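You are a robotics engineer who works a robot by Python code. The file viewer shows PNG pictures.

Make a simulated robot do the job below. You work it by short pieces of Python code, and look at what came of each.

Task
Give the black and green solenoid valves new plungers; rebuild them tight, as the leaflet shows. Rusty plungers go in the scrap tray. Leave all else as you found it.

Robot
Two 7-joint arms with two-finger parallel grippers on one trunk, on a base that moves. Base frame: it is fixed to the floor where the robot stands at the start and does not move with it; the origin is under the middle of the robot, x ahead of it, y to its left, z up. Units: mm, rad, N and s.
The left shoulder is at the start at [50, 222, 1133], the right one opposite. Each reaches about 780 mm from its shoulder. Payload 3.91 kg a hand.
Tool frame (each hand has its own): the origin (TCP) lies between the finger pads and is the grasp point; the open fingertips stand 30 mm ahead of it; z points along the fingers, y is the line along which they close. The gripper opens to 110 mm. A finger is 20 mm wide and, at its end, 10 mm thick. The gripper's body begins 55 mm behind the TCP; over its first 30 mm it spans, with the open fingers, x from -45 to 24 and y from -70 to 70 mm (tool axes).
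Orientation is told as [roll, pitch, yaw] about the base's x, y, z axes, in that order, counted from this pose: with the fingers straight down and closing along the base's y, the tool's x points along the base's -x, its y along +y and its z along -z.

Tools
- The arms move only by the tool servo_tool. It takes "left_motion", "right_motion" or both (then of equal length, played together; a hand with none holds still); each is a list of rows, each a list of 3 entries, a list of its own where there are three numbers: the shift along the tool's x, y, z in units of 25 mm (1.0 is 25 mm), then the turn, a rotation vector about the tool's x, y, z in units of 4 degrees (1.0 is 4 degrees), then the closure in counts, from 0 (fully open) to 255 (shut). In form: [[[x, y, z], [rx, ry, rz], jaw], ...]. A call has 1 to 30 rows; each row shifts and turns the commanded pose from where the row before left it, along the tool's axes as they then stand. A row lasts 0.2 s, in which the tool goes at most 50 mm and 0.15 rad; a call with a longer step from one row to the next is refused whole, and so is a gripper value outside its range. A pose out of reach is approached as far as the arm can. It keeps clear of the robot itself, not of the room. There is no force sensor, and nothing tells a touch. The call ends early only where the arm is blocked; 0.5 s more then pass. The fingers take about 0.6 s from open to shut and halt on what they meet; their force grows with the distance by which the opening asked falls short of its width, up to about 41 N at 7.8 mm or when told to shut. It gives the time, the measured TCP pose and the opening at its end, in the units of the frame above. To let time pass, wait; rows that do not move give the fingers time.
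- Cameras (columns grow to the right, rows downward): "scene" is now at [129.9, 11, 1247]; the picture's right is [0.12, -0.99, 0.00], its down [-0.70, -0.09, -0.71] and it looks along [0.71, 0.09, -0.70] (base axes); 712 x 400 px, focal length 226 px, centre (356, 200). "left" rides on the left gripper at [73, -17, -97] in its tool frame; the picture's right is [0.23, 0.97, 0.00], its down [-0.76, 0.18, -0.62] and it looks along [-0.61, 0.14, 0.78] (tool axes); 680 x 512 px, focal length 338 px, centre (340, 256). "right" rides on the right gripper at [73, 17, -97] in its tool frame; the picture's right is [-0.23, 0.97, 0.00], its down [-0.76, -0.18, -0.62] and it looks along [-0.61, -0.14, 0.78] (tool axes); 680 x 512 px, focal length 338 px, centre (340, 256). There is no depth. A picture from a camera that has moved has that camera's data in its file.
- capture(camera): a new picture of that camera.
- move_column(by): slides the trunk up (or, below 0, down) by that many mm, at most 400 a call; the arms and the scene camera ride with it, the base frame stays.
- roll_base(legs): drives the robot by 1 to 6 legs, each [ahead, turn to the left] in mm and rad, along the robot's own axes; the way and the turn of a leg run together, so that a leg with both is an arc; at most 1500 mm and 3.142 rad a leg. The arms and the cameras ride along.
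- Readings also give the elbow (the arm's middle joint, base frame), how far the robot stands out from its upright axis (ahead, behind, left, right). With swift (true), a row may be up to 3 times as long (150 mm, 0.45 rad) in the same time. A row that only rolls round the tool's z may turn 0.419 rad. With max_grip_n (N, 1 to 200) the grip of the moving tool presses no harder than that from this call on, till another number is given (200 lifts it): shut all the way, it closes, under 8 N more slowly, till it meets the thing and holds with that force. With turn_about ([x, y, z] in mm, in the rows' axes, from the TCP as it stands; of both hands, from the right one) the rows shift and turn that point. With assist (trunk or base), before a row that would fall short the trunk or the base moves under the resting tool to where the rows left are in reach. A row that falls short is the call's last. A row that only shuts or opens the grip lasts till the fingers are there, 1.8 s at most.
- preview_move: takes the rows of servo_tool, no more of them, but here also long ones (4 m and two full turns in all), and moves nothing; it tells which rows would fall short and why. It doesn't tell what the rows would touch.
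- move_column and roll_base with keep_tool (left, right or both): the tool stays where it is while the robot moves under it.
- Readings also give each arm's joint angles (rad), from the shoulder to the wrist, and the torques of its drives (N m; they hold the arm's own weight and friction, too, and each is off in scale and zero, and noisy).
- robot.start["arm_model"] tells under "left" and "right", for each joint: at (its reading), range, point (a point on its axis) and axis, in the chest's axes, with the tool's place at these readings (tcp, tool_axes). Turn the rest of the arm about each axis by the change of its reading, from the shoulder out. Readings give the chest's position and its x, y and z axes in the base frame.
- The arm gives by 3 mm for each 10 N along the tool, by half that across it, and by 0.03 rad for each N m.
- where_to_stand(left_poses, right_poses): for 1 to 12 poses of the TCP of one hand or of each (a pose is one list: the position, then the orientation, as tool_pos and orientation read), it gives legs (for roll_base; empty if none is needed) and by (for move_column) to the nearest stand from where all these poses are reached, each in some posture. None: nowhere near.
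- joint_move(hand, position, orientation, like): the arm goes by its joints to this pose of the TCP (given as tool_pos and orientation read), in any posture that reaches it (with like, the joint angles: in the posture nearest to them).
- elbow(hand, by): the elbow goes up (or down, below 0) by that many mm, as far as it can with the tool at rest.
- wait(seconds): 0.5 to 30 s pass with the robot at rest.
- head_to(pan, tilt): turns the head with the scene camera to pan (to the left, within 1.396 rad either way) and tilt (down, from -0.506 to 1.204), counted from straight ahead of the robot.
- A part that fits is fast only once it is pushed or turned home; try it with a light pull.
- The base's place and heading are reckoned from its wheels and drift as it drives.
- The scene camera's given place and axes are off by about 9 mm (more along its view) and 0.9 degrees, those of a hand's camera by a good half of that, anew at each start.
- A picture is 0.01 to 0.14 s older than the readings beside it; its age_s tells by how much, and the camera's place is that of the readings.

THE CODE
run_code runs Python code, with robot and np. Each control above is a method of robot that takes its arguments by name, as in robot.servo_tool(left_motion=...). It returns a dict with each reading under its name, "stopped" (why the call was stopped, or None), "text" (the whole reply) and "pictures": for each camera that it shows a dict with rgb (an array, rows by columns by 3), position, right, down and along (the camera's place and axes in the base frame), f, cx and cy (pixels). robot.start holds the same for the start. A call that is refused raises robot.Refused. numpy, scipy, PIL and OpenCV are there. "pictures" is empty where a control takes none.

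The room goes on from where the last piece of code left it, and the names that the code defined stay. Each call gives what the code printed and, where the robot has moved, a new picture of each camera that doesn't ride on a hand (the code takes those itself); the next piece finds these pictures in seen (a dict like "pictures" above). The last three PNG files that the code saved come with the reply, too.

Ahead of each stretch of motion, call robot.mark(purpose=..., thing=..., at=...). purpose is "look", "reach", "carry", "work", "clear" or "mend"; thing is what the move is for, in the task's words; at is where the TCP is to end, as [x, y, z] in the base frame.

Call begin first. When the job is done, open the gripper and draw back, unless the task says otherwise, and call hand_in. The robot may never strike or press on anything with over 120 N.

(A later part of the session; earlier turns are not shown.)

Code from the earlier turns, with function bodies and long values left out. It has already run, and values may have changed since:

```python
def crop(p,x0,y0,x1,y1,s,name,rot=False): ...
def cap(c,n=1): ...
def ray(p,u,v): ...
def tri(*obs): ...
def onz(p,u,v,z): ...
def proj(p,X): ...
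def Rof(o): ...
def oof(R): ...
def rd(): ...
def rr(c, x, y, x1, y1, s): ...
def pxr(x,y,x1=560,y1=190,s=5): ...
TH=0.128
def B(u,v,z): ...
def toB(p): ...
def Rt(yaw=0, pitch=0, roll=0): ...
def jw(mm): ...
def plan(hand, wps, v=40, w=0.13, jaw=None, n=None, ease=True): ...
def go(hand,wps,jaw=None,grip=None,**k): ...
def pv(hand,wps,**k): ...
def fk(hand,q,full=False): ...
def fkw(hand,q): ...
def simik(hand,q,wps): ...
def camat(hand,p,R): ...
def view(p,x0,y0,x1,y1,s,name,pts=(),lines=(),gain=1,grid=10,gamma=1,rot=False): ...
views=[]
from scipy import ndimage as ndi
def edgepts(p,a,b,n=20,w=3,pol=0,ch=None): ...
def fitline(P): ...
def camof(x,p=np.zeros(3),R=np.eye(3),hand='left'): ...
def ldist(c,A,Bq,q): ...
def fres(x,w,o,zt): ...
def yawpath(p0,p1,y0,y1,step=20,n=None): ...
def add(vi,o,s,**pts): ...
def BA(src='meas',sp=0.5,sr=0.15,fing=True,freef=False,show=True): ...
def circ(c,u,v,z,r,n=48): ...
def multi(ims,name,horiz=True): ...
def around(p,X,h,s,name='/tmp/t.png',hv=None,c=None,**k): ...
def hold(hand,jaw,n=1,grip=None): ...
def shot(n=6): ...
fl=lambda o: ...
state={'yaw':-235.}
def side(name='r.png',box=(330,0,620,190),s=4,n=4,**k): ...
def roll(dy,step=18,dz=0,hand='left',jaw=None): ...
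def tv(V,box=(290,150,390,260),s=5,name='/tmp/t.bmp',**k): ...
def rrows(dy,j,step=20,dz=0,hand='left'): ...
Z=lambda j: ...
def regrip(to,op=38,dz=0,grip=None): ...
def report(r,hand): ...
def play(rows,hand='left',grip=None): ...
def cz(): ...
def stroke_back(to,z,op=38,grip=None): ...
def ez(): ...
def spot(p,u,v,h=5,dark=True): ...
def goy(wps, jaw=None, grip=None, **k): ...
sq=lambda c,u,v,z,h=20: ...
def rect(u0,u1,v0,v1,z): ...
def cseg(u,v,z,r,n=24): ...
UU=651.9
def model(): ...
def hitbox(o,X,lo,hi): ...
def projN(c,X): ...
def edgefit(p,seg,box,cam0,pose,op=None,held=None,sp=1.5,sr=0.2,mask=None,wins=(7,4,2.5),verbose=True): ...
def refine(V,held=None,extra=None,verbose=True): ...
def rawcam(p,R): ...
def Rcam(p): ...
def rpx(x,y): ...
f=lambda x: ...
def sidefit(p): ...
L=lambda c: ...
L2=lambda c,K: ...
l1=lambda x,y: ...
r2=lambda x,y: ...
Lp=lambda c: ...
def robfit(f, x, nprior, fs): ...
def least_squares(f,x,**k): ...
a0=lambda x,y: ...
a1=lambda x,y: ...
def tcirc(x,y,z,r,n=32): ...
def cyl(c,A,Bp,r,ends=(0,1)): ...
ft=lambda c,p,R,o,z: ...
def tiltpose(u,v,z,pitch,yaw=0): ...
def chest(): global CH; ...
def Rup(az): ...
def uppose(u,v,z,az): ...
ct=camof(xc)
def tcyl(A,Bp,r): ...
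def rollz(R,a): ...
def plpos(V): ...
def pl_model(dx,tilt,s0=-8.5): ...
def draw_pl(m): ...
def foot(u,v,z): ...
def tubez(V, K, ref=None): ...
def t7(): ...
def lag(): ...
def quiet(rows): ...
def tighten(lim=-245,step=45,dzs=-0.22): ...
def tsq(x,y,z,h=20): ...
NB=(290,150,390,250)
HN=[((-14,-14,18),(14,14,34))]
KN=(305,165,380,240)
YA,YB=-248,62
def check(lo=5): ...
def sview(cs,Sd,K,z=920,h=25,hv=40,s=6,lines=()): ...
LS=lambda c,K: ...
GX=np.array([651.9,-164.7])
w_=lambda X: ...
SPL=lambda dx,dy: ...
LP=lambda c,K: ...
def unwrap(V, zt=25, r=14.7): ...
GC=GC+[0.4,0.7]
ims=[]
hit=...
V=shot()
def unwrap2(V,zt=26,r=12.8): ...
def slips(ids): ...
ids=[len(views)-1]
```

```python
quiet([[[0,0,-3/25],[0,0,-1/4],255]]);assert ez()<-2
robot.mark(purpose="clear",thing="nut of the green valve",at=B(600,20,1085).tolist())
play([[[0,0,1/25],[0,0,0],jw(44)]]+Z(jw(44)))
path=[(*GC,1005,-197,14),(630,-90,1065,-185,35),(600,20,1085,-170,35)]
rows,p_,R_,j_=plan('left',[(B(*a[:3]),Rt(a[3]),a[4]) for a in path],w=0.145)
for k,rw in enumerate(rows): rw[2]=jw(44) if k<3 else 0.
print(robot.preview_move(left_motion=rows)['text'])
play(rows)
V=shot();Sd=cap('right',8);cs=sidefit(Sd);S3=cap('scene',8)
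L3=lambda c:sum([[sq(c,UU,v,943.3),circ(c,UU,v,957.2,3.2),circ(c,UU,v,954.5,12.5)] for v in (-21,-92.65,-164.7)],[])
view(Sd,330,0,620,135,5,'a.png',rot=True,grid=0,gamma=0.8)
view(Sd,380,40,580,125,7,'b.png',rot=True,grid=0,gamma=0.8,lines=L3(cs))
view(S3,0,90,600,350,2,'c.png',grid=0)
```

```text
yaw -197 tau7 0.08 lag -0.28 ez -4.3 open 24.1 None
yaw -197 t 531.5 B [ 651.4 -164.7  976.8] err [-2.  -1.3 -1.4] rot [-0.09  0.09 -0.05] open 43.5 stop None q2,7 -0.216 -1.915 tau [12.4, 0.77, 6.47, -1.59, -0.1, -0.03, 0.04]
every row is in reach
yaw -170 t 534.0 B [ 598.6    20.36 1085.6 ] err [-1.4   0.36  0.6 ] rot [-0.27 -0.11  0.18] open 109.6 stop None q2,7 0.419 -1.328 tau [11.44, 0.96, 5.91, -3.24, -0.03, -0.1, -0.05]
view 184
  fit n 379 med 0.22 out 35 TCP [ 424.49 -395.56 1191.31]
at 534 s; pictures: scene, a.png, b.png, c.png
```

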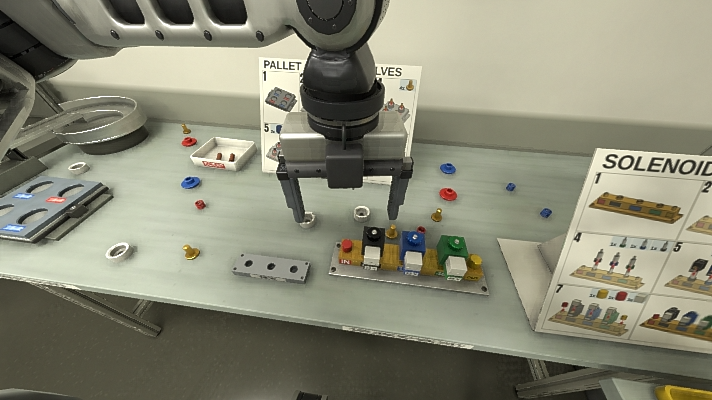

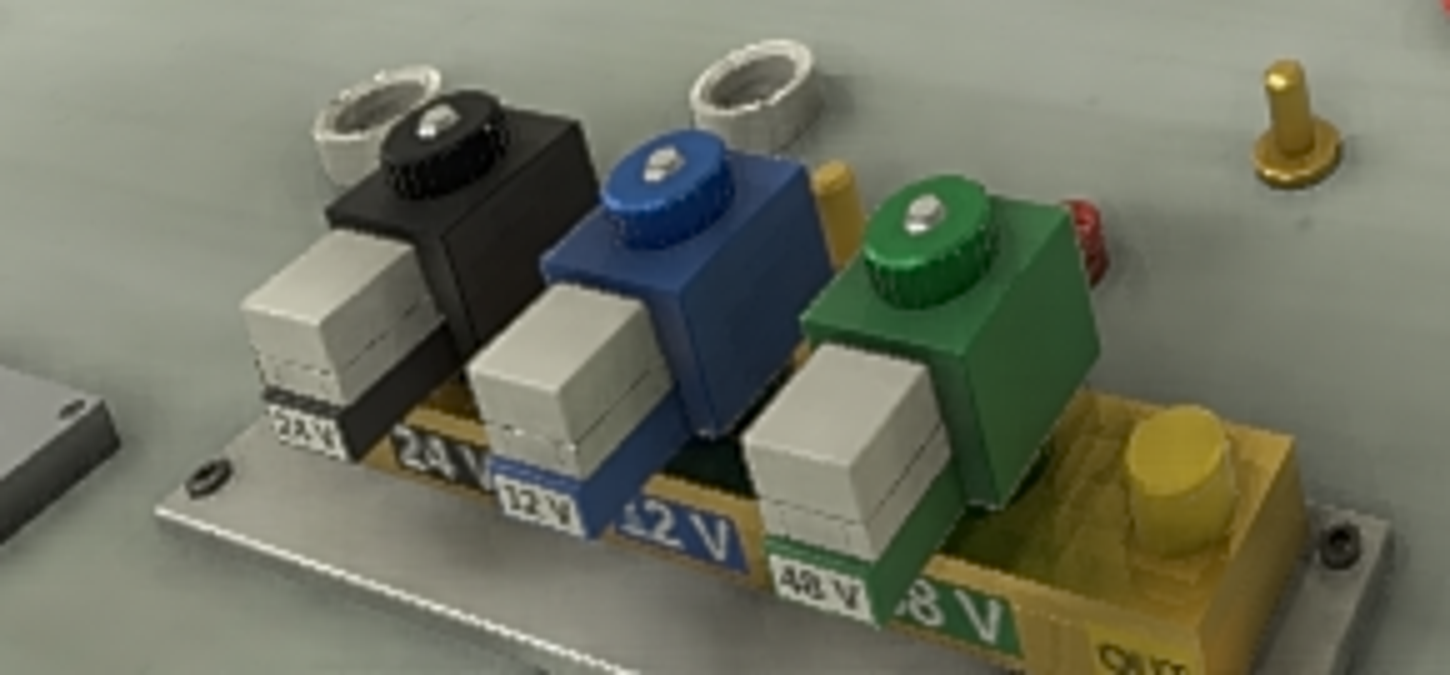

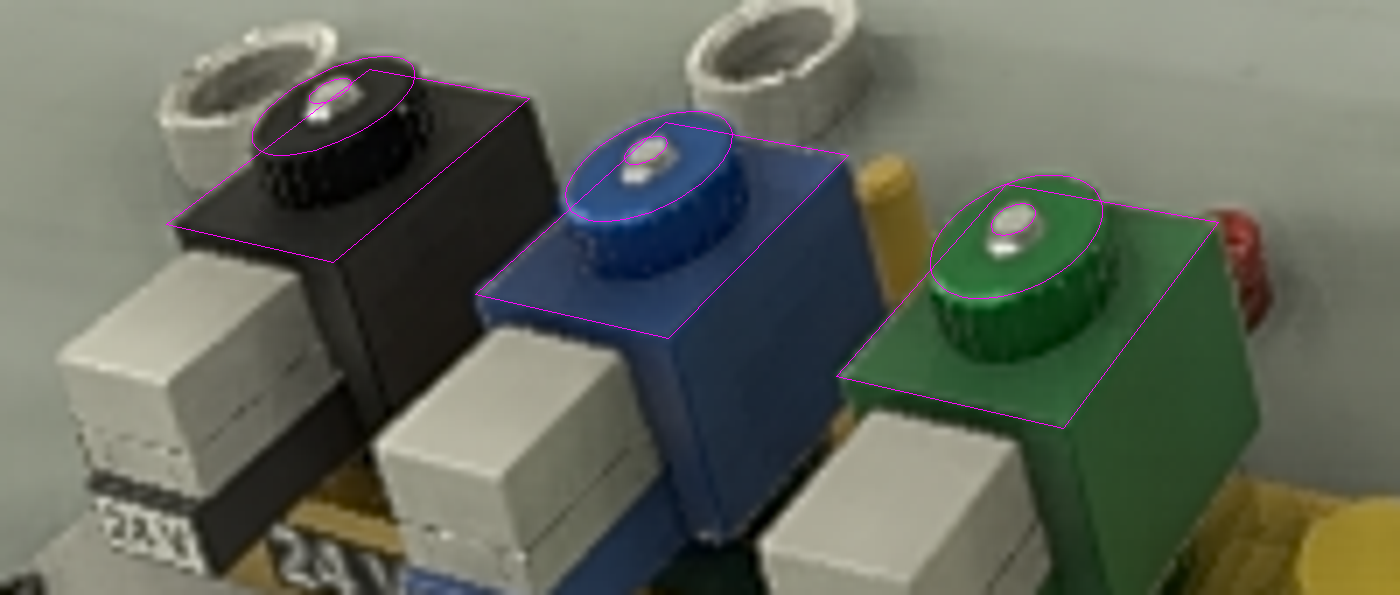

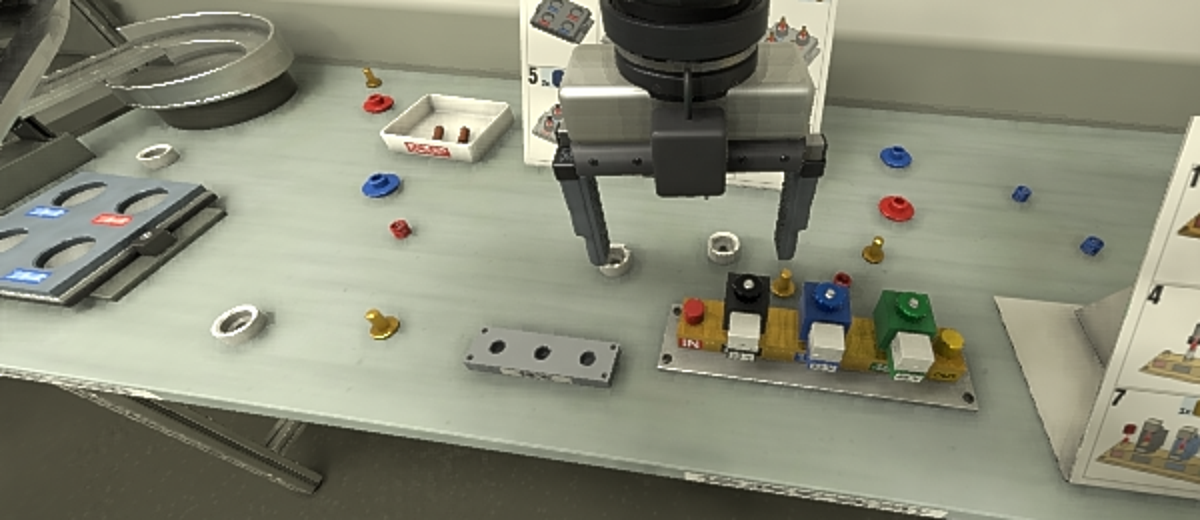

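Request:
hand_in()

```text
Handed in.
```

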